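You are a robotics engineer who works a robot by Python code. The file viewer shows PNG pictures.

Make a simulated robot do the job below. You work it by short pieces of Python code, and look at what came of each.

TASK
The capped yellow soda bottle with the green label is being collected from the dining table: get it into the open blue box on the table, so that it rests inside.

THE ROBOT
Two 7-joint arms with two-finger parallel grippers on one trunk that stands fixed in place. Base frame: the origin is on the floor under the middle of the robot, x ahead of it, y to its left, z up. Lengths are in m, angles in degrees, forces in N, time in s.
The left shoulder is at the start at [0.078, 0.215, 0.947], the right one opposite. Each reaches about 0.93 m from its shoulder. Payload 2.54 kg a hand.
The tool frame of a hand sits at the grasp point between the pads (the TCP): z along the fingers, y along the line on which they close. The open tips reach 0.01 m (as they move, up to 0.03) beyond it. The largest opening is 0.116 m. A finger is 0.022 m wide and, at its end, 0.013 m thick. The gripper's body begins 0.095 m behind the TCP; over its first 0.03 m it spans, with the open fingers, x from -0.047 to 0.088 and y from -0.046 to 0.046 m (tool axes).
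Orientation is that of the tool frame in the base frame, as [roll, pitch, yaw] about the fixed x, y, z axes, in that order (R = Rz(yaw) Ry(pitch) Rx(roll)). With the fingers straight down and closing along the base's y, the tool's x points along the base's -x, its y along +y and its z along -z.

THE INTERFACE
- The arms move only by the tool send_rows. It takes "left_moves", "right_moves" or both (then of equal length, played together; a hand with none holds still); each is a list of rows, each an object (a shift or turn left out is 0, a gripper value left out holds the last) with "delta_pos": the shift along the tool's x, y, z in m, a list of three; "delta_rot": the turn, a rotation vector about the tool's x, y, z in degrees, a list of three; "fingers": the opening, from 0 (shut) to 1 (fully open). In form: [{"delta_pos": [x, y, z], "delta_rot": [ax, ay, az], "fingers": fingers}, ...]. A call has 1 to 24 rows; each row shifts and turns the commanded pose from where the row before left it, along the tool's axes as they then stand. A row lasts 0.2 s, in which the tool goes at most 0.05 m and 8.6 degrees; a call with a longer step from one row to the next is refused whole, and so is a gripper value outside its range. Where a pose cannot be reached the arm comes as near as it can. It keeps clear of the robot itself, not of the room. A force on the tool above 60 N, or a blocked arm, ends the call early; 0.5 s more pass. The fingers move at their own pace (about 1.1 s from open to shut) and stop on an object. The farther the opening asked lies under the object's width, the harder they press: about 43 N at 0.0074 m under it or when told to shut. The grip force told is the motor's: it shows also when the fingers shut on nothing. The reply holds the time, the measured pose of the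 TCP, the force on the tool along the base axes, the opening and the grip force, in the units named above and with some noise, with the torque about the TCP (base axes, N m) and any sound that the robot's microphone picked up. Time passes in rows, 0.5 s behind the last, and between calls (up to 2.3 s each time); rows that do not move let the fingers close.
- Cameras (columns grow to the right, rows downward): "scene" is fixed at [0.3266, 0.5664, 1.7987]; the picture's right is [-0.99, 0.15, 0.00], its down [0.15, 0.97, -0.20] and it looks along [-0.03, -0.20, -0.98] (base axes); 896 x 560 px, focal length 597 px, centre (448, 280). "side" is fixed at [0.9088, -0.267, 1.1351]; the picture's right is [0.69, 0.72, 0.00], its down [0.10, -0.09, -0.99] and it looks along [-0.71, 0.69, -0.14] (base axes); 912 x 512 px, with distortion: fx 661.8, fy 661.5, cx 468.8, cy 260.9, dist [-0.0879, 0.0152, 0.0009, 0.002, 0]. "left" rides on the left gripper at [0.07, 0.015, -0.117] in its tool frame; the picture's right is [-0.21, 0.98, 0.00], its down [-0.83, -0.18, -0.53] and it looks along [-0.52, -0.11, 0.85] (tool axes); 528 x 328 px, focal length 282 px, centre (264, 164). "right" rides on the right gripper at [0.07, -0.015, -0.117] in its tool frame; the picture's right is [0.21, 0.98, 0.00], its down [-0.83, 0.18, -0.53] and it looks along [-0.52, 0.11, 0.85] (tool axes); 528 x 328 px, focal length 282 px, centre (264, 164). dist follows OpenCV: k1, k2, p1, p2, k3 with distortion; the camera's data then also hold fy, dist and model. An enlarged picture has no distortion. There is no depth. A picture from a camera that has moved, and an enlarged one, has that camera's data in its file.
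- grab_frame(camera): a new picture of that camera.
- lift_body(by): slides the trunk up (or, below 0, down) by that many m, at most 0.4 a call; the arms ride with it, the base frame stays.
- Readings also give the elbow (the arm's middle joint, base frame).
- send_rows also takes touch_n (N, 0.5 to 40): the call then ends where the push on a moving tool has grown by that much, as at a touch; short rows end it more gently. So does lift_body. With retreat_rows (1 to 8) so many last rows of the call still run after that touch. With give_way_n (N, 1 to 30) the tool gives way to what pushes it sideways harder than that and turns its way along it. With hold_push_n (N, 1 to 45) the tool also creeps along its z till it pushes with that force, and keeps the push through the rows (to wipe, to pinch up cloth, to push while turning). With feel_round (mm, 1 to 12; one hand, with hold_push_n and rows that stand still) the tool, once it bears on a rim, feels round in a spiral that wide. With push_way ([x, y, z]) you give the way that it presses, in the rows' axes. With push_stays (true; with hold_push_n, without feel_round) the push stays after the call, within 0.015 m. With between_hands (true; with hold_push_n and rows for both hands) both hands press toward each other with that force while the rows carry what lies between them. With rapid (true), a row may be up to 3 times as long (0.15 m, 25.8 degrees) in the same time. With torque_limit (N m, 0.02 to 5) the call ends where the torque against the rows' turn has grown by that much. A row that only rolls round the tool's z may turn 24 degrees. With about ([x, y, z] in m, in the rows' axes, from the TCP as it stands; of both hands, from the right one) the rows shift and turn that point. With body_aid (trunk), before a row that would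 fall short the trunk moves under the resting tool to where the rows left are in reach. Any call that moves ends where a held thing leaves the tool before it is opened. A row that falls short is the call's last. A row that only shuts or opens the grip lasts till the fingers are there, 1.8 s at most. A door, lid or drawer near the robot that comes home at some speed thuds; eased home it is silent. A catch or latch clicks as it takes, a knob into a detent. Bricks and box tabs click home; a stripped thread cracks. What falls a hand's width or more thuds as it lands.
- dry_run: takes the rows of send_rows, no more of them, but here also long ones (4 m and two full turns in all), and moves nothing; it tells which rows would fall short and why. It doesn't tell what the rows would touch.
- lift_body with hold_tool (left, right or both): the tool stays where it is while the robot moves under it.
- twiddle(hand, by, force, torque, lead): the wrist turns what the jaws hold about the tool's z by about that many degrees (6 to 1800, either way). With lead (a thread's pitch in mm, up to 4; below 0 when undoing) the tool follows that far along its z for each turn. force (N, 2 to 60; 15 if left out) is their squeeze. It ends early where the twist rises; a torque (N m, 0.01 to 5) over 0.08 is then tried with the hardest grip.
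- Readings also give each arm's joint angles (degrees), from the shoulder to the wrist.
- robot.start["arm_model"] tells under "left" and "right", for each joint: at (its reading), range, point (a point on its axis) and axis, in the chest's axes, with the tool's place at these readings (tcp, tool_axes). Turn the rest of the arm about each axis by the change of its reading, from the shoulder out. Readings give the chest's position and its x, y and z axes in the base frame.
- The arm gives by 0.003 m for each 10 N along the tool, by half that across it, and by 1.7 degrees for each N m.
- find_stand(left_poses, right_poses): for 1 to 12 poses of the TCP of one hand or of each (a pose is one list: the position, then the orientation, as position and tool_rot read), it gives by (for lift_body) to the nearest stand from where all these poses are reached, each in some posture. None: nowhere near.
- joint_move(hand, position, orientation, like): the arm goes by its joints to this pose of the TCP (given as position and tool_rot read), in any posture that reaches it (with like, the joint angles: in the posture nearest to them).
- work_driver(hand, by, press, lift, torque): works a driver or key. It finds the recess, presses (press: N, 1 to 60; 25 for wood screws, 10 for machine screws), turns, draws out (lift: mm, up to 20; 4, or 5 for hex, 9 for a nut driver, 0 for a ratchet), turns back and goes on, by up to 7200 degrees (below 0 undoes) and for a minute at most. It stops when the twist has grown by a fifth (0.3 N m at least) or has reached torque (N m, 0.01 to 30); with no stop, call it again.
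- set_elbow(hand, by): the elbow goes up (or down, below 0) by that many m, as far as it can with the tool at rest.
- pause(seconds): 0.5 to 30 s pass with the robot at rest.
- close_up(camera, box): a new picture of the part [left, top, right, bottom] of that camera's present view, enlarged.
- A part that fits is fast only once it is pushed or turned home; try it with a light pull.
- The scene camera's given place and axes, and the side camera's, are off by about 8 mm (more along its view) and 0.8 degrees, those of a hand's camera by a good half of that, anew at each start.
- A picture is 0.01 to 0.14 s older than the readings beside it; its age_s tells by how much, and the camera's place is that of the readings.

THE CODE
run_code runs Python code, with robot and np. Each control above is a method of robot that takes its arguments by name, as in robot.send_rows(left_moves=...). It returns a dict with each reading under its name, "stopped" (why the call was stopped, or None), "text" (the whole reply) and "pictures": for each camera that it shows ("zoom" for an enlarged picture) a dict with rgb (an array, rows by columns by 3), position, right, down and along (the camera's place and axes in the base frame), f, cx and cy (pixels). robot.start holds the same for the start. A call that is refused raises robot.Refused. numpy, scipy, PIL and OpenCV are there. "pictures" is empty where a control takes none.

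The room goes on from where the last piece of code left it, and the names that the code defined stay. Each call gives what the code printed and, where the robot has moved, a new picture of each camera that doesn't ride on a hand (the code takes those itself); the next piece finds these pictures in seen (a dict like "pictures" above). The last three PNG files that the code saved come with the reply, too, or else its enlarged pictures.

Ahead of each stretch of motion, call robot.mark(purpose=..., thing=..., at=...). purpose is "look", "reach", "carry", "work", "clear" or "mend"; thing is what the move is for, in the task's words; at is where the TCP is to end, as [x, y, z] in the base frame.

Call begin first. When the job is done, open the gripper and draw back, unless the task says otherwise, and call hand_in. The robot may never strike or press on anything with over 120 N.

Request:
begin()

```text
The code runs in /workdir/runs/start0.
clock: 0.0
left_position: [0.3581, 0.4794, 1.1157]
left_tool_rot: [179.9, 0.1, 179.9]
left_contact_force: [0.6, 0.0, -0.6]
left_torque: [-0.02, -0.02, 0.0]
left_finger_gap: 0.116
left_finger_force: 0.1
left_joint angles: [134.2, -9.1, 74.2, 79.0, 46.8, 115.2, 93.4]
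left_elbow: [0.3258, 0.1782, 1.1954]
right_position: [0.3338, 0.0053, 1.0757]
right_tool_rot: [179.9, 0.0, -180.0]
right_contact_force: [-0.3, 0.0, -0.5]
right_torque: [-0.03, -0.01, -0.05]
right_finger_gap: 0.116
right_finger_force: 0.0
right_joint angles: [126.2, 16.3, -66.5, 94.7, -48.2, 115.2, -84.2]
right_elbow: [0.3503, -0.298, 1.1563]
trunk travel left (down, up): [-0.183, 0.106]
chest position: [0.0479, 0.0009, 0.9472]
chest axes: [[1.0, 0.0, 0.0], [0.0, 1.0, 0.0], [0.0, 0.0, 1.0]]
at 0 s; pictures: scene, side
```

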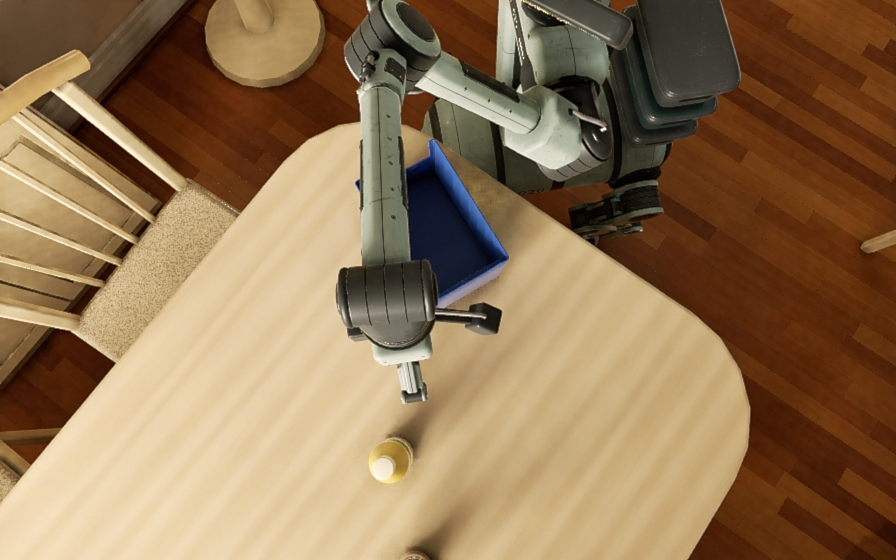

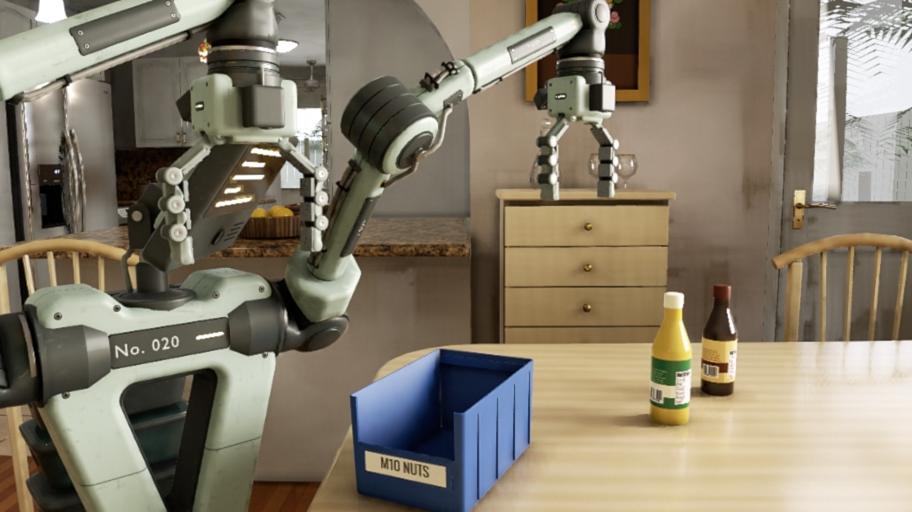

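```python
from PIL import Image
import json
print(robot.start.keys())
print(robot.start['arm_model'])
for k,p in robot.start['pictures'].items():
    print(k,{a:(b if a!='rgb' else b.shape) for a,b in p.items()})
a=robot.close_up(camera='side',box=[600,270,780,440]); Image.fromarray(a['pictures']['zoom']['rgb']).save('a.png'); za=a['pictures']['zoom']
b=robot.close_up(camera='side',box=[330,330,560,512]); Image.fromarray(b['pictures']['zoom']['rgb']).save('b.png'); zb=b['pictures']['zoom']
c=robot.grab_frame(camera='left'); Image.fromarray(c['pictures']['left']['rgb']).save('c.png'); L0=c['pictures']['left']
for p in (za,zb,L0): print({a:(b if a!='rgb' else b.shape) for a,b in p.items()})
```

```text
dict_keys(['stopped', 'text', 'clock', 'left_position', 'left_tool_rot', 'left_contact_force', 'left_torque', 'left_finger_gap', 'left_finger_force', 'left_joint angles', 'left_elbow', 'right_position', 'right_tool_rot', 'right_contact_force', 'right_torque', 'right_finger_gap', 'right_finger_force', 'right_joint angles', 'right_elbow', 'trunk travel left (down, up)', 'chest position', 'chest axes', 'pictures', 'arm_model'])
{'left': {'at': [134.24, -9.06, 74.19, 79.03, 46.82, 115.16, 93.4], 'range': [[-66.0, 170.0], [-23.0, 147.0], [-147.0, 147.0], [2.0, 144.0], [-164.0, 164.0], [-115.0, 115.0], [-172.0, 172.0]], 'point': [[0.03, 0.1506, 0.0], [0.03, 0.215, 0.0], [0.1043, 0.1985, 0.0723], [0.276, 0.1789, 0.2471], [0.2962, 0.2704, 0.3059], [0.3088, 0.4791, 0.4045], [0.3088, 0.4792, 0.3495]], 'axis': [[0.0, -1.0, 0.0], [-0.6976, 0.0, 0.7165], [-0.7075, 0.1575, -0.6889], [-0.702, -0.269, 0.6595], [-0.0546, -0.9029, -0.4265], [-0.9982, 0.0605, -0.0002], [-0.0003, -0.0014, 1.0]], 'slides': [False, False, False, False, False, False, False], 'tcp': [0.3089, 0.4795, 0.1695], 'tool_axes':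 [[-1.0, 0.0012, -0.0003], [0.0012, 1.0, 0.0014], [0.0003, 0.0014, -1.0]]}, 'right': {'at': [126.15, 16.31, -66.51, 94.69, -48.22, 115.16, -84.24], 'range': [[-66.0, 170.0], [-23.0, 147.0], [-147.0, 147.0], [2.0, 144.0], [-164.0, 164.0], [-115.0, 115.0], [-172.0, 172.0]], 'point': [[0.03, -0.1506, 0.0], [0.03, -0.215, 0.0], [0.1114, -0.2445, 0.0594], [0.3007, -0.2957, 0.2076], [0.3063, -0.2019, 0.266], [0.2854, 0.0062, 0.3645], [0.2854, 0.0062, 0.3095]], 'axis': [[0.0, -1.0, 0.0], [0.5899, 0.0, -0.8075], [0.775, -0.2809, 0.5662], [-0.6314, -0.3825, 0.6745], [-0.0903, 0.9002, 0.426], [-0.995, -0.0997, -0.0002], [0.0001, 0.0009, -1.0]], 'slides': [False, False, False, False, False, False, False], 'tcp': [0.2854, 0.0064, 0.1295], 'tool_axes': [[-1.0, 0.0006, -0.0001], [0.0006, 1.0, 0.0009], [0.0001, 0.0009, -1.0]]}}
scene {'position': array([0.3266, 0.5664, 1.7987]), 'right': array([-0.9886,  0.1507,  0.    ]), 'down': array([ 0.1476,  0.9679, -0.2035]), 'along': array([-0.0307, -0.2012, -0.9791]), 'f': 597.4, 'cx': 448.0, 'cy': 280.0, 'age_s': 0.11, 'rgb': (560, 896, 3)}
right {'position': array([ 0.2637, -0.0091,  1.1948]), 'right': array([-2.131e-01,  9.770e-01,  6.000e-04]), 'down': array([0.8259, 0.1798, 0.5343]), 'along': array([ 0.522 ,  0.1143, -0.8453]), 'f': 282.2, 'cx': 264.0, 'cy': 164.0, 'age_s': 0.087, 'rgb': (328, 528, 3)}
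left {'position': array([0.287 , 0.4947, 1.2331]), 'right': array([2.162e-01, 9.763e-01, 2.000e-04]), 'down': array([ 0.8259, -0.1831,  0.5334]), 'along': array([ 0.5208, -0.1151, -0.8459]), 'f': 282.2, 'cx': 264.0, 'cy': 164.0, 'age_s': 0.078, 'rgb': (328, 528, 3)}
side {'position': array([ 0.9088, -0.267 ,  1.1351]), 'right': array([0.6941, 0.7198, 0.    ]), 'down': array([ 0.0974, -0.0939, -0.9908]), 'along': array([-0.7132,  0.6878, -0.1353]), 'f': 661.8, 'cx': 468.8, 'cy': 260.9, 'fy': 661.5, 'dist': array([-0.0879,  0.0152,  0.0009,  0.002 ,  0.    ]), 'model': 'radial', 'age_s': 0.088, 'rgb': (512, 912, 3)}
{'position': array([ 0.9088, -0.267 ,  1.1351]), 'right': array([0.6941, 0.7198, 0.    ]), 'down': array([ 0.0974, -0.0939, -0.9908]), 'along': array([-0.7132,  0.6878, -0.1353]), 'f': 1953.2, 'cx': -207.5, 'cy': -27.1, 'age_s': 0.088, 'rgb': (514, 912, 3)}
{'position': array([ 0.9088, -0.267 ,  1.1351]), 'right': array([0.6941, 0.7198, 0.    ]), 'down': array([ 0.0974, -0.0939, -0.9908]), 'along': array([-0.7132,  0.6878, -0.1353]), 'f': 1826.4, 'cx': 523.8, 'cy': -191.1, 'age_s': 0.088, 'rgb': (514, 912, 3)}
{'position': array([0.287 , 0.4947, 1.2331]), 'right': array([2.162e-01, 9.763e-01, 2.000e-04]), 'down': array([ 0.8259, -0.1831,  0.5334]), 'along': array([ 0.5208, -0.1151, -0.8459]), 'f': 282.2, 'cx': 264.0, 'cy': 164.0, 'age_s': 0.078, 'rgb': (328, 528, 3)}
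at 0 s; pictures: a.png, b.png, c.png
```

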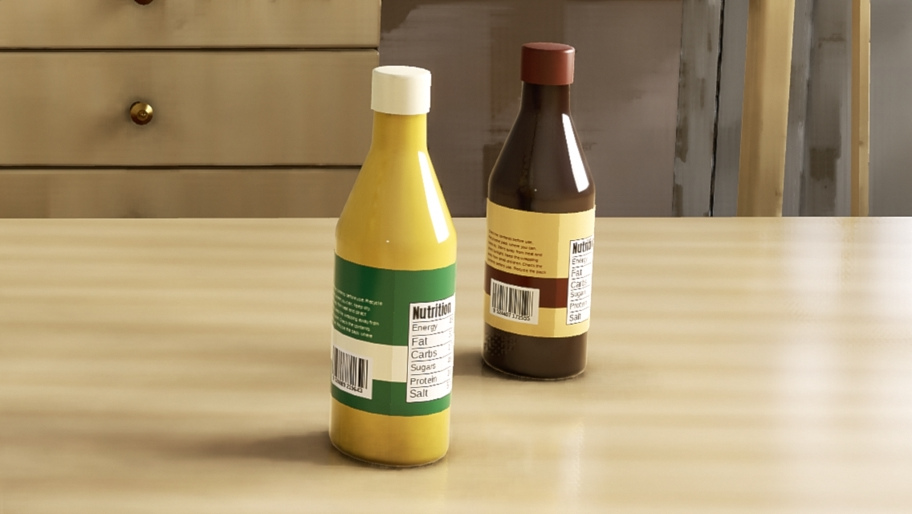

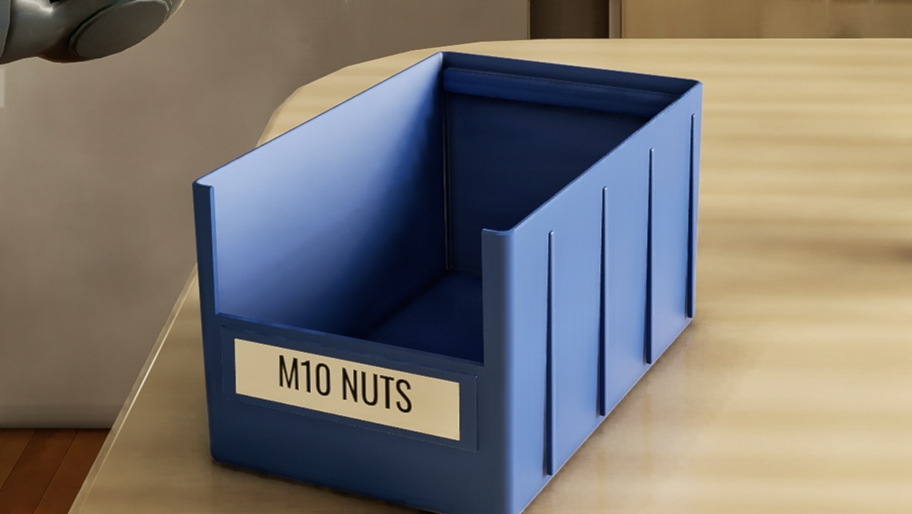

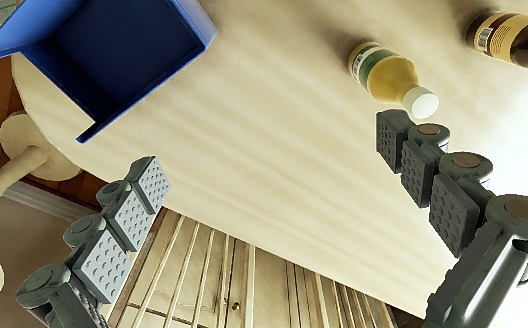

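```python
a=robot.close_up(camera='scene',box=[340,420,452,490]); Image.fromarray(a['pictures']['zoom']['rgb']).save('a.png'); zsa=a['pictures']['zoom']
b=robot.close_up(camera='scene',box=[290,125,610,325]); Image.fromarray(b['pictures']['zoom']['rgb']).save('b.png'); zsb=b['pictures']['zoom']
c=robot.grab_frame(camera='right'); R0=c['pictures']['right'];Image.fromarray(R0['rgb']).resize((1056,656),Image.LANCZOS).save('c.png')
for p in (zsa,zsb,R0): print({a:(b if a!='rgb' else b.shape) for a,b in p.items()})
```

```text
{'position': array([0.3266, 0.5664, 1.7987]), 'right': array([-0.9886,  0.1507,  0.    ]), 'down': array([ 0.1476,  0.9679, -0.2035]), 'along': array([-0.0307, -0.2012, -0.9791]), 'f': 4778.9, 'cx': 864.0, 'cy': -1120.0, 'age_s': 0.11, 'rgb': (560, 896, 3)}
{'position': array([0.3266, 0.5664, 1.7987]), 'right': array([-0.9886,  0.1507,  0.    ]), 'down': array([ 0.1476,  0.9679, -0.2035]), 'along': array([-0.0307, -0.2012, -0.9791]), 'f': 1672.6, 'cx': 442.4, 'cy': 434.0, 'age_s': 0.11, 'rgb': (560, 896, 3)}
{'position': array([ 0.2637, -0.0091,  1.1948]), 'right': array([-2.131e-01,  9.770e-01,  6.000e-04]), 'down': array([0.8259, 0.1798, 0.5343]), 'along': array([ 0.522 ,  0.1143, -0.8453]), 'f': 282.2, 'cx': 264.0, 'cy': 164.0, 'age_s': 0.087, 'rgb': (328, 528, 3)}
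at 0 s; pictures: a.png, b.png, c.png
```

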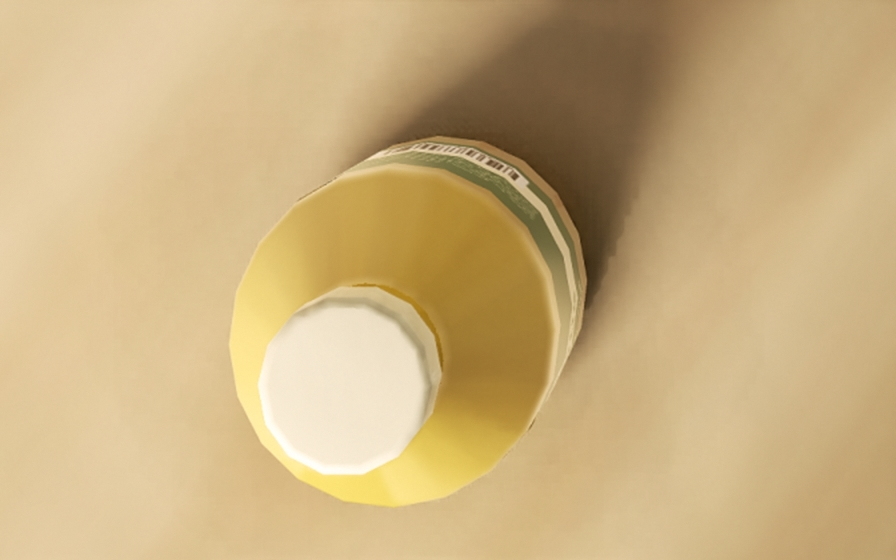

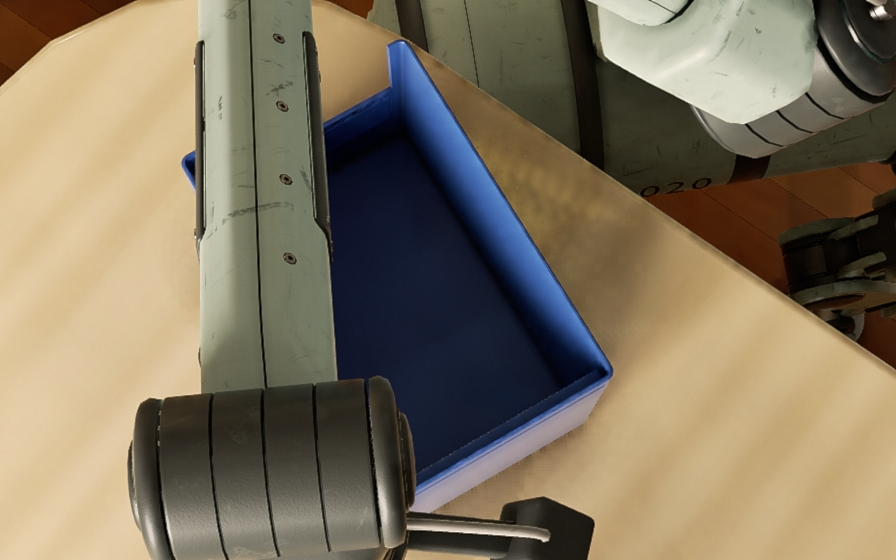

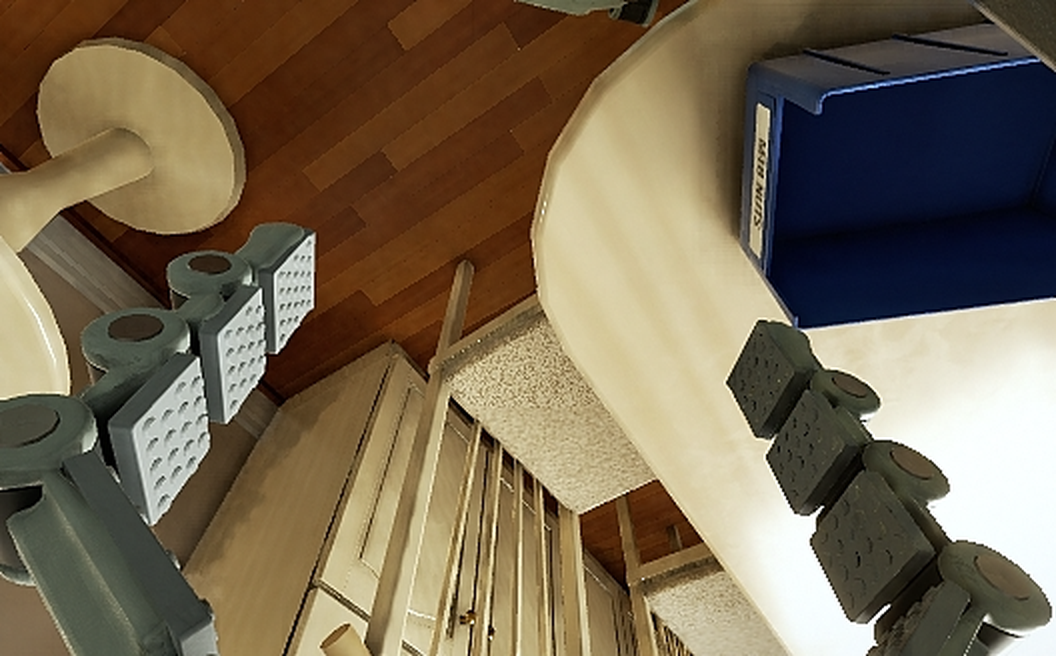

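```python
def ray(p,u,v):
    d=p['along']+p['right']*(u-p['cx'])/p['f']+p['down']*(v-p['cy'])/p.get('fy',p['f'])
    return np.array(p['position']),d/np.linalg.norm(d)
def tri(*rs):
    A=np.zeros((3,3));b=np.zeros(3)
    for o,d in rs:
        M=np.eye(3)-np.outer(d,d);A+=M;b+=M@o
    x=np.linalg.solve(A,b)
    return x.round(4),[round(float(np.linalg.norm(np.cross(x-o,d))),4) for o,d in rs]
def onz(r,z):
    o,d=r; return (o+d*(z-o[2])/d[2]).round(4)
def proj(p,x):
    x=np.array(x)-p['position']; z=x@p['along']
    return (round(p['cx']+p['f']*(x@p['right'])/z,1),round(p['cy']+p['f']*(x@p['down'])/z,1))
print('cap',tri(ray(zsa,347,386),ray(za,401.5,70),ray(L0,425,105)))
print('cap',tri(ray(zsa,347,386),ray(za,401.5,70)))
print('cap',tri(ray(zsa,347,386),ray(L0,425,105)))
print('cap',tri(ray(za,401.5,70),ray(L0,425,105)))
print('front near robot',tri(ray(zsb,402,40),ray(zb,194,183)))
print('back near robot',tri(ray(zsb,612,374),ray(zb,442,52)))
print('front far',tri(ray(zsb,182,163),ray(zb,508,232)),tri(ray(zsb,182,163),ray(zb,508,232),ray(L0,80,143)))
print('back far',tri(ray(L0,207,48),ray(zb,702,80)))
a=robot.close_up(camera='left',box=[330,30,490,130]); Image.fromarray(a['pictures']['zoom']['rgb']).save('a.png'); zla=a['pictures']['zoom']
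b=robot.close_up(camera='left',box=[0,0,250,155]); Image.fromarray(b['pictures']['zoom']['rgb']).save('b.png'); zlb=b['pictures']['zoom']
for p in (zla,zlb): print({a:(b if a!='rgb' else b.shape) for a,b in p.items()})
```

```text
cap (array([0.4239, 0.6353, 0.9528]), [0.003, 0.0038, 0.001])
cap (array([0.4233, 0.6357, 0.9523]), [0.0034, 0.0034])
cap (array([0.4268, 0.6375, 0.9487]), [0.0003, 0.0003])
cap (array([0.4227, 0.6334, 0.9534]), [0.0021, 0.0021])
front near robot (array([0.2866, 0.1404, 0.8791]), [0.0017, 0.0017])
back near robot (array([0.1977, 0.3574, 0.8757]), [0.0007, 0.0007])
front far (array([0.4223, 0.1951, 0.8798]), [0.001, 0.001]) (array([0.4192, 0.1964, 0.8776]), [0.0041, 0.0011, 0.0043])
back far (array([0.3322, 0.4147, 0.8766]), [0.0011, 0.0011])
{'position': array([0.287 , 0.4947, 1.2331]), 'right': array([2.162e-01, 9.763e-01, 2.000e-04]), 'down': array([ 0.8259, -0.1831,  0.5334]), 'along': array([ 0.5208, -0.1151, -0.8459]), 'f': 925.8, 'cx': -214.9, 'cy': 439.5, 'age_s': 0.078, 'rgb': (328, 528, 3)}
{'position': array([0.287 , 0.4947, 1.2331]), 'right': array([2.162e-01, 9.763e-01, 2.000e-04]), 'down': array([ 0.8259, -0.1831,  0.5334]), 'along': array([ 0.5208, -0.1151, -0.8459]), 'f': 596.1, 'cx': 557.6, 'cy': 346.4, 'age_s': 0.078, 'rgb': (328, 528, 3)}
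at 0 s; pictures: a.png, b.png
```

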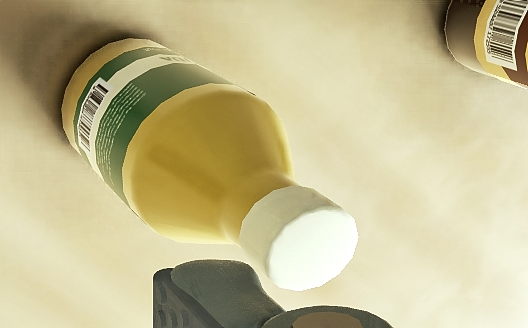

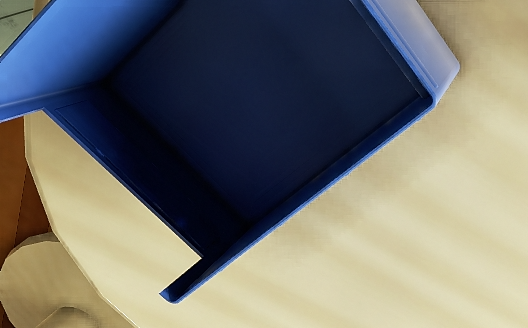

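```python
from scipy.spatial.transform import Rotation as Ro
cap,res=tri(ray(zsa,347,386),ray(za,401.5,70),ray(zla,313,249)); print(cap,res)
def onv(r,c):  # ray's point nearest to the vertical line through c
    o,d=r; t=((c[:2]-o[:2])@d[:2])/(d[:2]@d[:2]); return o+t*d
for name,(u1,u2,v) in dict(cap=(372,431,90),capb=(371,430,110),neck=(373,427,130),neckb=(372,428,148),sh=(336,456,232),body=(332,453,340),bot=(329,449,444)).items():
    p1=onv(ray(za,u1,v),cap);p2=onv(ray(za,u2,v),cap);print(name,((p1+p2)/2).round(4),np.linalg.norm(p1-p2).round(4))
print('brown',onz(ray(za,534,362),0.756))
print('box foot',onv(ray(zb,212,459),np.array([0.2866,0.1404,0])),onv(ray(zb,694,322),np.array([0.3322,0.4147,0])))
C=np.array([[0.2866,0.1404],[0.1977,0.3574],[0.3322,0.4147],[0.421,0.1958]]);print('box centre',C.mean(0))
st=robot.start
P0=np.array(st['left_position']);Q0=Ro.from_euler('xyz',st['left_tool_rot'],degrees=True)
def torows(P,Q,poses):
    rows=[]
    for p,q,f in poses:
        r={'delta_pos':[float(x) for x in Q.inv().apply(np.array(p)-P)],'delta_rot':[float(x) for x in (Q.inv()*q).as_rotvec(degrees=True)]}
        if f is not None:r['fingers']=float(f)
        rows.append(r);P=np.array(p);Q=q
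    return rows
D=Ro.from_euler('xyz',[180,0,180],degrees=True)
way=[([0.424,0.635,1.02],D,None),([0.424,0.635,0.945],D,None),([0.424,0.635,1.0],D,None),([0.36,0.48,1.105],D,None),([0.309,0.277,1.105],D,None),([0.309,0.277,0.95],D,None),([0.309,0.277,1.05],D,None)]
print(robot.dry_run(left_moves=torows(P0,Q0,way))['text'])
```

```text
[0.4242 0.6351 0.9531] [0.0029, 0.004, 0.0016]
cap [0.4212 0.6333 0.9418] 0.0286
capb [0.4212 0.6332 0.9314] 0.0287
neck [0.4213 0.6333 0.921 ] 0.0263
neckb [0.4216 0.6335 0.9116] 0.0273
sh [0.4216 0.6327 0.8677] 0.0589
body [0.4221 0.633  0.8104] 0.0599
bot [0.4225 0.6332 0.7543] 0.06
brown [0.4185 0.8068 0.756 ]
box foot [0.29006713 0.1455993  0.75628703] [0.32950597 0.41240293 0.74932597]
box centre [0.309375 0.277075]
left hand would fall short: row 5, 6, 7 (row 5: the arm would meet the other arm; short by 0.139 m and 0.0 degrees; another posture of the arm reaches the last pose; with body_aid the robot looks for a place from which the rows are in reach)
at 0 s; pictures: scene, side
```

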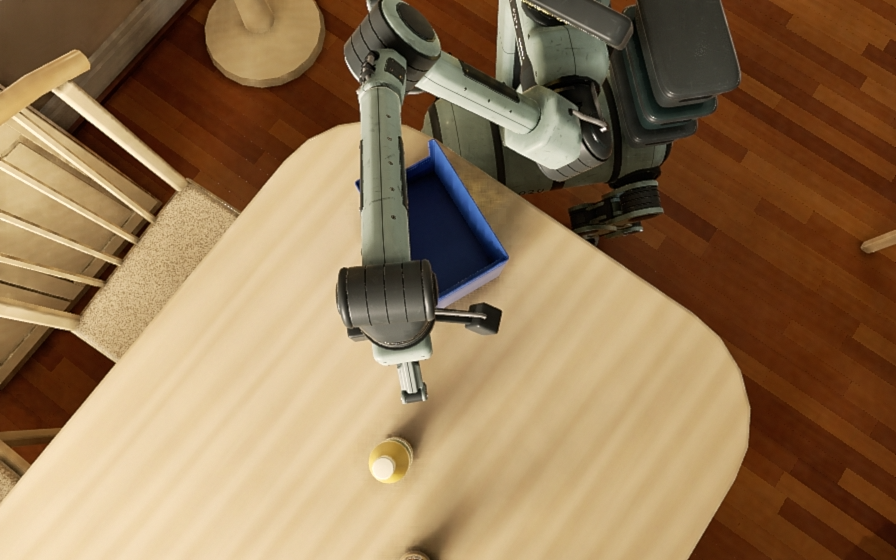

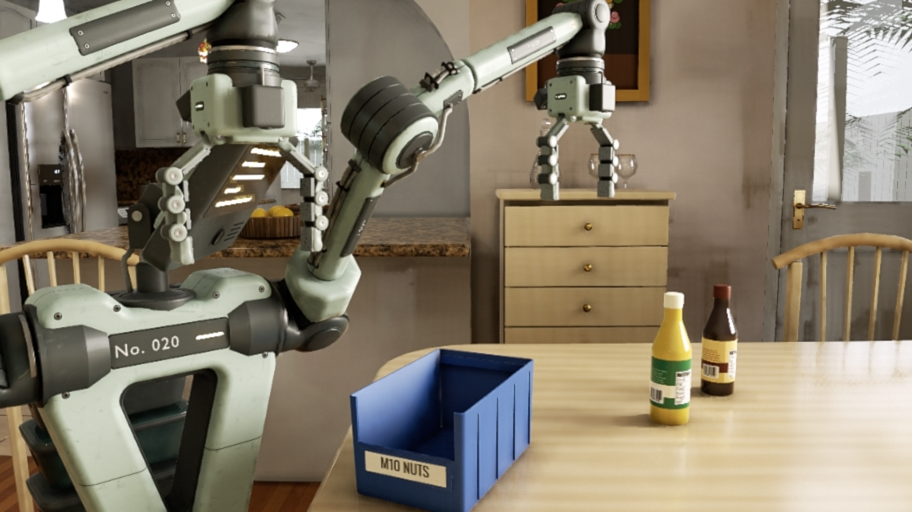

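```python
from scipy.optimize import least_squares
M=robot.start['arm_model']['left']; CH=np.array(st['chest position'])
def fk(q,ch=CH):
    R=np.eye(3);t=np.zeros(3);pts=[]
    for i in range(7):
        p=np.array(M['point'][i]);a=np.array(M['axis'][i]);a=a/np.linalg.norm(a)
        pts.append(R@p+t+ch)
        Ri=Ro.from_rotvec(a*np.radians(q[i]-M['at'][i])).as_matrix()
        t=t+R@(p-Ri@p);R=R@Ri
    return R@np.array(M['tcp'])+t+ch,Ro.from_matrix(R@np.array(M['tool_axes']).T),pts
q0=np.array(st['left_joint angles']);print(fk(q0)[0],fk(q0)[2][3])
lo,hi=np.array(M['range']).T
def swivel(pts):
    s,e,w=pts[1],pts[3],pts[5];n=(w-s)/np.linalg.norm(w-s)
    up=np.array([0,0,1.])-n*n[2];up/=np.linalg.norm(up);l=np.cross(up,n)
    return np.degrees(np.arctan2((e-s)@l,(e-s)@up))
def ik(p,Q,sw,qi):
    def f(q):
        x,R,pts=fk(q)
        return np.r_[(x-p)*100,(R*Q.inv()).as_rotvec()*30,(swivel(pts)-sw)*0.1]
    r=least_squares(f,qi);return r.x,r.cost
print('swivel now',swivel(fk(q0)[2]))
np.set_printoptions(suppress=True,precision=3,linewidth=160)
for name,p in dict(pre=[0.424,0.635,1.03],grasp=[0.424,0.635,0.945],mid=[0.36,0.48,1.10],over=[0.305,0.29,1.10],place=[0.305,0.29,0.95]).items():
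    q=q0.copy();print(name)
    for sw in (-70,-50,-25,0,20,40,60,80):
        q,c=ik(np.array(p),D,sw,q);print('  ',sw,q.round(0),round(c,4),'ok' if ((q>=lo)&(q<=hi)).all() else 'LIM',fk(q)[2][3])
```

```text
[0.35709582 0.48002311 1.11669907] [0.32405677 0.17955756 1.19410827]
swivel now -73.37823181531078
pre
   -70 [127.  15.  81.  55.  58. 108. 102.] 0.0 ok [0.342 0.325 1.151]
   -50 [137.  15.  97.  55.  42. 101. 108.] 0.0 ok [0.309 0.324 1.188]
   -25 [148.  18. 116.  55.  21.  94. 118.] 0.0 ok [0.259 0.34  1.22 ]
   0 [158.  24. 134.  55.  -0.  92. 130.] 0.0 ok [0.208 0.374 1.232]
   20 [164.  32. 149.  55. -17.  94. 139.] 0.0 LIM [0.173 0.408 1.224]
   40 [169.  40. 164.  55. -34.  98. 147.] 0.0 LIM [0.148 0.445 1.203]
   60 [170.  49. 181.  55. -50. 104. 154.] 0.0 LIM [0.136 0.48  1.17 ]
   80 [167.  58. 201.  55. -66. 112. 160.] 0.0 LIM [0.138 0.509 1.13 ]
grasp
   -70 [121.  11.  86.  69.  61.  98.  97.] 0.0 ok [0.369 0.304 1.122]
   -50 [132.  12. 100.  69.  45.  89. 103.] 0.0 ok [0.331 0.307 1.172]
   -25 [146.  16. 118.  69.  23.  81. 115.] 0.0 ok [0.272 0.332 1.215]
   0 [158.  25. 135.  69.  -0.  78. 130.] 0.0 ok [0.209 0.375 1.23 ]
   20 [166.  33. 147.  69. -19.  80. 141.] 0.0 LIM [0.165 0.417 1.22 ]
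   40 [172.  43. 160.  69. -36.  85. 151.] 0.0 LIM [0.131 0.461 1.192]
   60 [176.  54. 174.  69. -53.  93. 159.] 0.0 LIM [0.112 0.501 1.148]
   80 [175.  65. 191.  69. -68. 103. 165.] 0.0 LIM [0.111 0.532 1.094]
mid
   -70 [135. -10.  78.  82.  46. 112.  95.] 0.0 ok [0.32  0.171 1.196]
   -50 [148. -11.  96.  82.  34. 103. 105.] 0.0 ok [0.262 0.167 1.241]
   -25 [164.  -7. 117.  82.  17.  96. 120.] 0.0 ok [0.184 0.193 1.28 ]
   0 [177.   3. 137.  82.   0.  93. 137.] 0.0 LIM [0.113 0.249 1.294]
   20 [184.  14. 151.  82. -14.  95. 150.] 0.0 LIM [0.07  0.308 1.285]
   40 [189.  26. 165.  82. -27. 100. 163.] 0.0 LIM [0.046 0.372 1.26 ]
   60 [192.  38. 179.  82. -40. 107. 174.] 0.0 LIM [0.043 0.433 1.22 ]
   80 [189.  51. 196.  82. -51. 117. 184.] 0.0 LIM [0.061 0.485 1.171]
over
   -70 [154. -42.  96. 104.  32. 112. 108.] 0.0 LIM [ 0.199 -0.001  1.194]
   -50 [173. -37. 121. 104.  24. 104. 123.] 0.0 LIM [0.122 0.021 1.235]
   -25 [190. -23. 145. 104.  13.  98. 142.] 0.0 LIM [0.039 0.088 1.271]
   0 [199.  -6. 163. 104.   0.  95. 162.] 0.0 LIM [-0.015  0.186  1.284]
   20 [202.   9. 175. 104. -10.  97. 178.] 0.0 LIM [-0.03   0.274  1.276]
   40 [201.  25. 188. 104. -20. 101. 194.] 0.0 LIM [-0.018  0.36   1.252]
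   60 [196.  40. 204. 104. -28. 108. 209.] 0.0 LIM [0.02  0.434 1.216]
   80 [183.  53. 225. 104. -35. 116. 223.] 0.0 LIM [0.079 0.486 1.171]
place
   -70 [146. -49. 101. 128.  42.  94. 103.] 0.0 LIM [ 0.217 -0.037  1.146]
   -50 [169. -42. 127. 128.  33.  83. 117.] 0.0 LIM [ 0.14  -0.007  1.211]
   -25 [187. -26. 149. 128.  18.  73. 138.] 0.0 LIM [0.054 0.074 1.267]
   0 [197.  -5. 163. 128.   0.  69. 162.] 0.0 LIM [-0.004  0.189  1.287]
   20 [201.  12. 172. 128. -15.  72. 181.] 0.0 LIM [-0.024  0.291  1.274]
   40 [202.  30. 181. 128. -28.  78. 199.] 0.0 LIM [-0.017  0.389  1.237]
   60 [200.  47. 191. 128. -38.  88. 214.] 0.0 LIM [0.016 0.47  1.18 ]
   80 [188.  64. 210. 128. -45. 100. 228.] 0.0 LIM [0.071 0.526 1.11 ]
at 0 s; pictures: none, as the robot has not moved
```

```python
def other(q):
    q=q.copy();q[0]-=180;q[1]=180-q[1];q[2]-=180;return q
def Rt(yaw,tilt=0):
    return Ro.from_euler('z',yaw,degrees=True)*Ro.from_euler('y',-tilt,degrees=True)*D
def linpath(qa,qb,n=21):
    return [fk(qa+(qb-qa)*s) for s in np.linspace(0,1,n)]
def dev(path):
    a,b=path[0][0],path[-1][0];d=b-a;out=[]
    for x,_,_ in path:
        s=np.clip((x-a)@d/(d@d),0,1);out.append(np.linalg.norm(x-a-s*d))
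    return max(out),min(x[2] for x,_,_ in path),min(p[3][2] for _,_,p in path),max(np.degrees(np.arccos(-R.as_matrix()[2,2])) for _,R,_ in path)
for yaw in (0,45,90):
  for sw in (50,60,70,80):
    q,c=ik(np.array([0.424,0.635,1.03]),Rt(yaw),sw,np.array([-10,131,1,55,-50,104,154-yaw]))
    print(yaw,sw,q.round(0),round(c,4),np.round(dev(linpath(q0,q)),3))
q,c=ik(np.array([0.424,0.635,1.03]),Rt(45),70,np.array([-10,131,1,55,-50,104,154-45]))
for x,R,p in linpath(q0,q,11): print(x,R.as_matrix()[:,2],p[3])
sc=st['pictures']['scene']
print([onz(ray(sc,*uv),0.752) for uv in [(360,122),(430,135),(580,235),(715,335),(750,420)]])
```

```text
0 50 [-10. 136.  -8.  55. -42. 101. 151.] 0.0 [  0.276   1.03    0.893 107.72 ]
0 60 [-10. 131.   1.  55. -50. 104. 154.] 0.0 [  0.267   1.03    0.887 107.261]
0 70 [-10. 126.  11.  55. -58. 108. 157.] 0.0 [  0.258   1.03    0.88  107.26 ]
0 80 [-13. 122.  21.  55. -66. 112. 160.] 0.0 [  0.249   1.03    0.871 107.915]
45 50 [-10. 136.  -8.  55. -42. 101. 196.] 0.0 [  0.276   1.03    0.893 107.723]
45 60 [-10. 131.   1.  55. -50. 104. 199.] 0.0 [  0.267   1.03    0.887 107.265]
45 70 [-10. 126.  11.  55. -58. 108. 202.] 0.0 [  0.258   1.03    0.88  107.265]
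45 80 [-13. 122.  21.  55. -66. 112. 205.] 0.0 [  0.249   1.03    0.871 107.92 ]
90 50 [ -10.  136.   -8.   55.  -42.  101. -119.] 0.0 [  0.276   1.03    0.893 107.733]
code6:12: RuntimeWarning: invalid value encountered in arccos
  return max(out),min(x[2] for x,_,_ in path),min(p[3][2] for _,_,p in path),max(np.degrees(np.arccos(-R.as_matrix()[2,2])) for _,R,_ in path)
90 60 [ -10.  131.    1.   55.  -50.  104. -116.] 0.0 [  0.267   1.03    0.887 107.275]
90 70 [ -10.  126.   11.   55.  -58.  108. -113.] 0.0 [  0.258   1.03    0.88  107.275]
90 80 [ -13.  122.   21.   55.  -66.  112. -110.] 0.0 [  0.249   1.03    0.871 107.932]
[0.357 0.48  1.117] [-0.001  0.001 -1.   ] [0.324 0.18  1.194]
[0.283 0.553 1.056] [-0.409 -0.076 -0.909] [0.376 0.262 1.126]
[0.197 0.589 1.045] [-0.729 -0.235 -0.643] [0.391 0.341 1.043]
[0.135 0.593 1.081] [-0.85  -0.454 -0.265] [0.367 0.413 0.963]
[0.123 0.576 1.142] [-0.72  -0.688  0.094] [0.311 0.474 0.904]
[0.167 0.551 1.194] [-0.378 -0.879  0.291] [0.235 0.522 0.88 ]
[0.247 0.533 1.208] [ 0.045 -0.971  0.235] [0.159 0.553 0.894]
[0.332 0.534 1.177] [ 0.379 -0.923 -0.064] [0.101 0.566 0.943]
[0.392 0.556 1.117] [ 0.487 -0.725 -0.487] [0.075 0.56  1.014]
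[0.419 0.594 1.059] [ 0.334 -0.398 -0.854] [0.087 0.536 1.09 ]
[0.424 0.635 1.03 ] [ 0. -0. -1.] [0.135 0.495 1.151]
[array([0.412, 0.024, 0.752]), array([0.285, 0.07 , 0.752]), array([0.044, 0.305, 0.752]), array([-0.155,  0.519,  0.752]), array([-0.179,  0.67 ,  0.752])]
at 0 s; pictures: none, as the robot has not moved
```

```python
pts0=fk(q0)[2];S0=pts0[1];L1=np.linalg.norm(pts0[3]-S0);L2=np.linalg.norm(pts0[5]-pts0[3]);L3=np.linalg.norm(fk(q0)[0]-pts0[5]);print(S0,L1,L2,L3)
def quick(p,z,sw,h):
    S=S0+[0,0,h];W=np.array(p)-L3*z;d=np.linalg.norm(W-S)
    if d>=L1+L2:return None
    n=(W-S)/d;a=(L1**2-L2**2+d*d)/(2*d);r=np.sqrt(L1**2-a*a)
    up=np.array([0,0,1.])-n*n[2];up/=np.linalg.norm(up);l=np.cross(up,n)
    sw=np.radians(sw)[:,None]
    E=S+a*n+r*(np.cos(sw)*up+np.sin(sw)*l);u=(E-S)/L1;v=(W-E)/L2
    q1=np.degrees(np.arctan2(u[:,0],-u[:,2]));q1=np.where(q1<-100,q1+360,q1);q2=np.degrees(np.arcsin(u[:,1]))
    q4=np.degrees(np.arccos((u*v).sum(1)));q6=np.degrees(np.arccos(v@z))
    return q1,q2,q4,q6,E
sws=np.arange(-140,10,2.)
def zdir(t,az):
    t,az=np.radians([t,az]);return np.array([np.sin(t)*np.cos(az),np.sin(t)*np.sin(az),-np.cos(t)])
for xy in ([0.309,0.277],[0.297,0.32]):
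 for h in (0,0.1):
  print(xy,h)
  for t in (0,15,30,45,60):
    best=[]
    for az in range(-180,180,15):
        o=[]
        for z in (1.095,0.948):
            r=quick(xy+[z],zdir(t,az),sws,h)
            if r is None:o.append((-99,));continue
            q1,q2,q4,q6,E=r
            m=np.min([170-q1,q2+23,144-q4,115-q6],0);i=m.argmax();o.append((round(m[i],1),sws[i],E[i].round(2)))
        best.append((min(o[0][0],o[1][0]),az,o))
    best.sort(key=lambda x:-x[0]);print('  ',t,best[0])
```

```text
[0.078 0.216 0.947] 0.3505390424623065 0.34054462315320533 0.23500036170184926
[0.309, 0.277] 0
   0 (np.float64(-9.6), -180, [(np.float64(-8.8), np.float64(-44.0), array([0.09, 0.03, 1.24])), (np.float64(-9.6), np.float64(-36.0), array([0.08, 0.03, 1.25]))])
   15 (np.float64(-1.6), -150, [(np.float64(-1.6), np.float64(-38.0), array([0.12, 0.07, 1.26])), (np.float64(-1.3), np.float64(-32.0), array([0.13, 0.07, 1.26]))])
   30 (np.float64(-0.9), 165, [(np.float64(-0.9), np.float64(-36.0), array([0.13, 0.08, 1.27])), (np.float64(1.6), np.float64(-28.0), array([0.14, 0.09, 1.27]))])
   45 (np.float64(-1.5), 150, [(np.float64(-1.5), np.float64(-34.0), array([0.13, 0.08, 1.26])), (np.float64(4.7), np.float64(-22.0), array([0.16, 0.11, 1.27]))])
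   60 (np.float64(-1.9), -45, [(np.float64(-1.9), np.float64(-18.0), array([0.12, 0.09, 1.27])), (np.float64(6.8), np.float64(-28.0), array([0.21, 0.15, 1.26]))])
[0.309, 0.277] 0.1
   0 (np.float64(-10.4), -180, [(np.float64(-10.4), np.float64(-40.0), array([0.08, 0.02, 1.34])), (np.float64(-3.5), np.float64(-30.0), array([0.11, 0.06, 1.36]))])
   15 (np.float64(-2.1), -120, [(np.float64(-2.1), np.float64(-32.0), array([0.12, 0.07, 1.36])), (np.float64(5.0), np.float64(-26.0), array([0.17, 0.11, 1.37]))])
   30 (np.float64(5.4), -135, [(np.float64(5.4), np.float64(-30.0), array([0.17, 0.11, 1.37])), (np.float64(13.6), np.float64(-22.0), array([0.22, 0.16, 1.36]))])
   45 (np.float64(5.9), 165, [(np.float64(5.9), np.float64(-24.0), array([0.17, 0.11, 1.37])), (np.float64(17.1), np.float64(-8.0), array([0.24, 0.18, 1.36]))])
   60 (np.float64(4.8), -60, [(np.float64(4.8), np.float64(-20.0), array([0.17, 0.16, 1.38])), (np.float64(10.1), np.float64(-34.0), array([0.3 , 0.25, 1.32]))])
[0.297, 0.32] 0
   0 (np.float64(-5.6), -180, [(np.float64(-5.3), np.float64(-38.0), array([0.1 , 0.05, 1.26])), (np.float64(-5.6), np.float64(-32.0), array([0.1 , 0.05, 1.26]))])
   15 (np.float64(1.4), -105, [(np.float64(1.4), np.float64(-34.0), array([0.14, 0.09, 1.27])), (np.float64(2.1), np.float64(-28.0), array([0.15, 0.1 , 1.27]))])
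   30 (np.float64(0.8), 165, [(np.float64(0.8), np.float64(-36.0), array([0.14, 0.08, 1.27])), (np.float64(3.2), np.float64(-28.0), array([0.15, 0.1 , 1.27]))])
   45 (np.float64(0.3), -45, [(np.float64(0.3), np.float64(-22.0), array([0.14, 0.1 , 1.27])), (np.float64(9.4), np.float64(-26.0), array([0.19, 0.13, 1.27]))])
   60 (np.float64(1.2), -30, [(np.float64(1.2), np.float64(-18.0), array([0.15, 0.09, 1.27])), (np.float64(4.8), np.float64(-30.0), array([0.23, 0.16, 1.26]))])
[0.297, 0.32] 0.1
   0 (np.float64(-6.4), -180, [(np.float64(-6.4), np.float64(-34.0), array([0.1 , 0.05, 1.35])), (np.float64(0.2), np.float64(-28.0), array([0.14, 0.08, 1.36]))])
   15 (np.float64(1.3), -120, [(np.float64(1.3), np.float64(-30.0), array([0.14, 0.09, 1.37])), (np.float64(8.5), np.float64(-26.0), array([0.19, 0.13, 1.37]))])
   30 (np.float64(7.7), -105, [(np.float64(7.7), np.float64(-28.0), array([0.18, 0.13, 1.37])), (np.float64(16.8), np.float64(-26.0), array([0.24, 0.18, 1.36]))])
   45 (np.float64(6.7), -60, [(np.float64(6.7), np.float64(-24.0), array([0.18, 0.15, 1.38])), (np.float64(13.7), np.float64(-24.0), array([0.23, 0.23, 1.36]))])
   60 (np.float64(7.8), 150, [(np.float64(7.8), np.float64(-18.0), array([0.18, 0.13, 1.37])), (np.float64(22.7), np.float64(0.0), array([0.27, 0.22, 1.34]))])
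at 0 s; pictures: none, as the robot has not moved
```

```python
def test(t,azg,azp,xy,h):
    G=Rt(azg,t);Pq=Rt(azp,t);Mq=Rt((azg+azp)/2,t)
    g=np.array([0.423,0.635,0.942]);zg=G.as_matrix()[:,2];zp=Pq.as_matrix()[:,2]
    pl=np.array(xy+[0.945-h])
    way=[(g-0.08*zg,G,None),(g,G,None),(g+[0,0,0.1-h+0.001],G,None),([0.36,0.48,1.10-h],Mq,None),(xy+[1.10-h],Pq,None),(pl,Pq,None),(pl-0.1*zp,Pq,None)]
    return robot.dry_run(left_moves=torows(P0,Q0,way))['text']
for h in (0,0.1):
  for xy in ([0.309,0.277],[0.30,0.31]):
    for t,azg,azp in ((30,-30,-105),(30,-30,-75),(40,-30,-60),(45,-20,-45),(45,-30,-75)):
        print(h,xy,t,azg,azp,test(t,azg,azp,xy,h)[:200])
```

```text
0 [0.309, 0.277] 30 -30 -105 left hand would fall short: row 5, 6, 7 (row 5: the arm would meet the robot's body; short by 0.101 m and 18.0 degrees; another posture of the arm reaches the last pose; with body_aid the robot looks 
0 [0.309, 0.277] 30 -30 -75 left hand would fall short: row 5, 6, 7 (row 5: the arm would meet the robot's body; short by 0.115 m and 12.0 degrees; another posture of the arm reaches the last pose; with body_aid the robot looks 
0 [0.309, 0.277] 40 -30 -60 left hand would fall short: row 5, 6, 7 (row 5: the arm would meet the robot's body; short by 0.111 m and 8.0 degrees; another posture of the arm reaches the last pose; with body_aid the robot looks f
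0 [0.309, 0.277] 45 -20 -45 left hand would fall short: row 5, 6, 7 (row 5: the arm would meet the robot's body; short by 0.118 m and 7.0 degrees; another posture of the arm reaches the last pose; with body_aid the robot looks f
0 [0.309, 0.277] 45 -30 -75 left hand would fall short: row 5, 6, 7 (row 5: the arm would meet the robot's body; short by 0.1 m and 11.0 degrees; another posture of the arm reaches the last pose; with body_aid the robot looks fo
0 [0.3, 0.31] 30 -30 -105 left hand would fall short: row 5, 6, 7 (row 5: the arm would meet the robot's body; short by 0.073 m and 16.0 degrees; another posture of the arm reaches the last pose; with body_aid the robot looks 
0 [0.3, 0.31] 30 -30 -75 left hand would fall short: row 5, 6, 7 (row 5: the arm would meet the robot's body; short by 0.086 m and 11.0 degrees; another posture of the arm reaches the last pose; with body_aid the robot looks 
0 [0.3, 0.31] 40 -30 -60 left hand would fall short: row 5, 6 (row 5: the arm would meet the robot's body; short by 0.087 m and 8.0 degrees; another posture of the arm reaches the last pose; with body_aid the robot looks for 
0 [0.3, 0.31] 45 -20 -45 left hand would fall short: row 5, 6 (row 5: the arm would meet the robot's body; short by 0.087 m and 6.0 degrees; another posture of the arm reaches the last pose; with body_aid the robot looks for 
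0 [0.3, 0.31] 45 -30 -75 left hand would fall short: row 5, 6 (row 5: joint 1, 6 at its end (1 is at the shoulder); short by 0.078 m and 10.0 degrees; another posture of the arm reaches the last pose; with body_aid the robot 
0.1 [0.309, 0.277] 30 -30 -105 left hand would fall short: row 5, 6, 7 (row 5: the arm would meet the robot's body; short by 0.064 m and 12.0 degrees; another posture of the arm reaches the last pose; with body_aid the robot looks 
0.1 [0.309, 0.277] 30 -30 -75 left hand would fall short: row 5, 6, 7 (row 5: the arm would meet the robot's body; short by 0.073 m and 8.0 degrees; another posture of the arm reaches the last pose; with body_aid the robot looks f
0.1 [0.309, 0.277] 40 -30 -60 left hand would fall short: row 5, 6 (row 5: the arm would meet the robot's body; short by 0.064 m and 5.0 degrees; another posture of the arm reaches the last pose; with body_aid the robot looks for 
0.1 [0.309, 0.277] 45 -20 -45 left hand would fall short: row 5, 6, 7 (row 5: the arm would meet the robot's body; short by 0.094 m and 6.0 degrees; another posture of the arm reaches the last pose; with body_aid the robot looks f
0.1 [0.309, 0.277] 45 -30 -75 left hand would fall short: row 5 (row 5: the arm would meet the robot's body; short by 0.04 m and 4.0 degrees; another posture of the arm reaches the last pose; with body_aid the robot looks for a pl
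0.1 [0.3, 0.31] 30 -30 -105 left hand would fall short: row 5, 6 (row 5: the arm would meet the robot's body; short by 0.033 m and 7.0 degrees; another posture of the arm reaches the last pose; with body_aid the robot looks for 
0.1 [0.3, 0.31] 30 -30 -75 left hand would fall short: row 5, 6 (row 5: the arm would meet the robot's body; short by 0.044 m and 5.0 degrees; another posture of the arm reaches the last pose; with body_aid the robot looks for 
0.1 [0.3, 0.31] 40 -30 -60 left hand would fall short: row 5 (row 5: the arm would meet the robot's body; short by 0.047 m and 4.0 degrees; another posture of the arm reaches the last pose; with body_aid the robot looks for a p
0.1 [0.3, 0.31] 45 -20 -45 left hand would fall short: row 5, 6 (row 5: the arm would meet the robot's body; short by 0.047 m and 3.0 degrees; another posture of the arm reaches the last pose; with body_aid the robot looks for 
0.1 [0.3, 0.31] 45 -30 -75 left hand would fall short: row 5 (row 5: the arm would meet the robot's body; short by 0.009 m and 1.0 degrees; another posture of the arm reaches the last pose; with body_aid the robot looks for a p
at 0 s; pictures: scene, side
```

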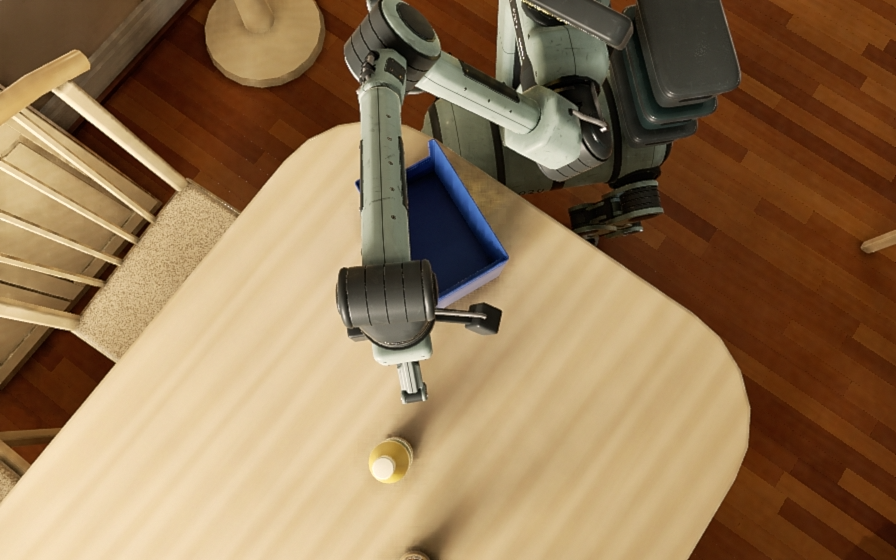

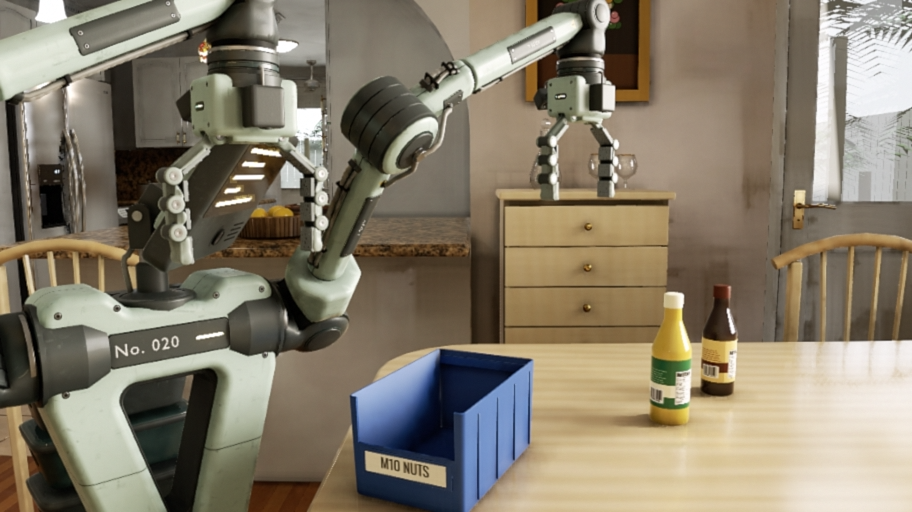

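```python
for h in (0,0.1):
  for xy in ([0.309,0.277],[0.305,0.305]):
    for t,azg,azp in ((45,-30,-100),(55,-30,-80),(55,-30,-100),(65,-30,-70),(65,-30,-90),(75,-30,-70),(75,-30,-90),(90,-30,-75)):
        print(h,xy,t,azg,azp,test(t,azg,azp,xy,h)[:130])
```

```text
0 [0.309, 0.277] 45 -30 -100 left hand would fall short: row 5, 6 (row 5: joint 1, 6 at its end (1 is at the shoulder); short by 0.177 m and 30.0 degrees; anot
0 [0.309, 0.277] 55 -30 -80 left hand would fall short: row 5, 6 (row 5: joint 1, 6 at its end (1 is at the shoulder); short by 0.164 m and 20.0 degrees; anot
0 [0.309, 0.277] 55 -30 -100 left hand would fall short: row 4, 5, 6 (row 4: joint 1, 6 at its end (1 is at the shoulder); short by 0.015 m and 3.0 degrees; an
0 [0.309, 0.277] 65 -30 -70 left hand would fall short: row 5, 6 (row 5: joint 1, 6 at its end (1 is at the shoulder); short by 0.178 m and 17.0 degrees; anot
0 [0.309, 0.277] 65 -30 -90 left hand would fall short: row 4, 5, 6 (row 4: joint 1, 6 at its end (1 is at the shoulder); short by 0.022 m and 4.0 degrees; an
0 [0.309, 0.277] 75 -30 -70 left hand would fall short: row 4, 5, 6 (row 4: joint 1, 6 at its end (1 is at the shoulder); short by 0.014 m and 2.0 degrees; an
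0 [0.309, 0.277] 75 -30 -90 left hand would fall short: row 4, 5, 6 (row 4: joint 1, 6 at its end (1 is at the shoulder); short by 0.047 m and 9.0 degrees; an
0 [0.309, 0.277] 90 -30 -75 left hand would fall short: row 4, 5, 6, 7 (row 4: joint 1, 6 at its end (1 is at the shoulder); short by 0.063 m and 9.0 degrees;
0 [0.305, 0.305] 45 -30 -100 left hand would fall short: row 5, 6 (row 5: joint 1, 6 at its end (1 is at the shoulder); short by 0.158 m and 30.0 degrees; anot
0 [0.305, 0.305] 55 -30 -80 left hand would fall short: row 5, 6 (row 5: joint 1, 6 at its end (1 is at the shoulder); short by 0.147 m and 20.0 degrees; anot
0 [0.305, 0.305] 55 -30 -100 left hand would fall short: row 4, 5, 6 (row 4: joint 1, 6 at its end (1 is at the shoulder); short by 0.015 m and 3.0 degrees; an
0 [0.305, 0.305] 65 -30 -70 left hand would fall short: row 5, 6 (row 5: joint 1, 6 at its end (1 is at the shoulder); short by 0.159 m and 17.0 degrees; anot
0 [0.305, 0.305] 65 -30 -90 left hand would fall short: row 4, 5, 6 (row 4: joint 1, 6 at its end (1 is at the shoulder); short by 0.022 m and 4.0 degrees; an
0 [0.305, 0.305] 75 -30 -70 left hand would fall short: row 4, 5, 6 (row 4: joint 1, 6 at its end (1 is at the shoulder); short by 0.014 m and 2.0 degrees; an
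0 [0.305, 0.305] 75 -30 -90 left hand would fall short: row 4, 5, 6, 7 (row 4: joint 1, 6 at its end (1 is at the shoulder); short by 0.047 m and 9.0 degrees;
0 [0.305, 0.305] 90 -30 -75 left hand would fall short: row 4, 5, 6, 7 (row 4: joint 1, 6 at its end (1 is at the shoulder); short by 0.063 m and 9.0 degrees;
0.1 [0.309, 0.277] 45 -30 -100 left hand would fall short: row 5 (row 5: the arm would meet the robot's body; short by 0.011 m and 2.0 degrees; another posture o
0.1 [0.309, 0.277] 55 -30 -80 every row is in reach
0.1 [0.309, 0.277] 55 -30 -100 every row is in reach
0.1 [0.309, 0.277] 65 -30 -70 every row is in reach
0.1 [0.309, 0.277] 65 -30 -90 every row is in reach
0.1 [0.309, 0.277] 75 -30 -70 every row is in reach
0.1 [0.309, 0.277] 75 -30 -90 every row is in reach
0.1 [0.309, 0.277] 90 -30 -75 every row is in reach
0.1 [0.305, 0.305] 45 -30 -100 every row is in reach
0.1 [0.305, 0.305] 55 -30 -80 every row is in reach
0.1 [0.305, 0.305] 55 -30 -100 every row is in reach
0.1 [0.305, 0.305] 65 -30 -70 every row is in reach
0.1 [0.305, 0.305] 65 -30 -90 every row is in reach
0.1 [0.305, 0.305] 75 -30 -70 every row is in reach
0.1 [0.305, 0.305] 75 -30 -90 every row is in reach
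0.1 [0.305, 0.305] 90 -30 -75 left hand would fall short: row 5 (row 5: joint 1, 6 at its end (1 is at the shoulder); short by 0.115 m and 14.0 degrees; another
at 0 s; pictures: scene, side
```

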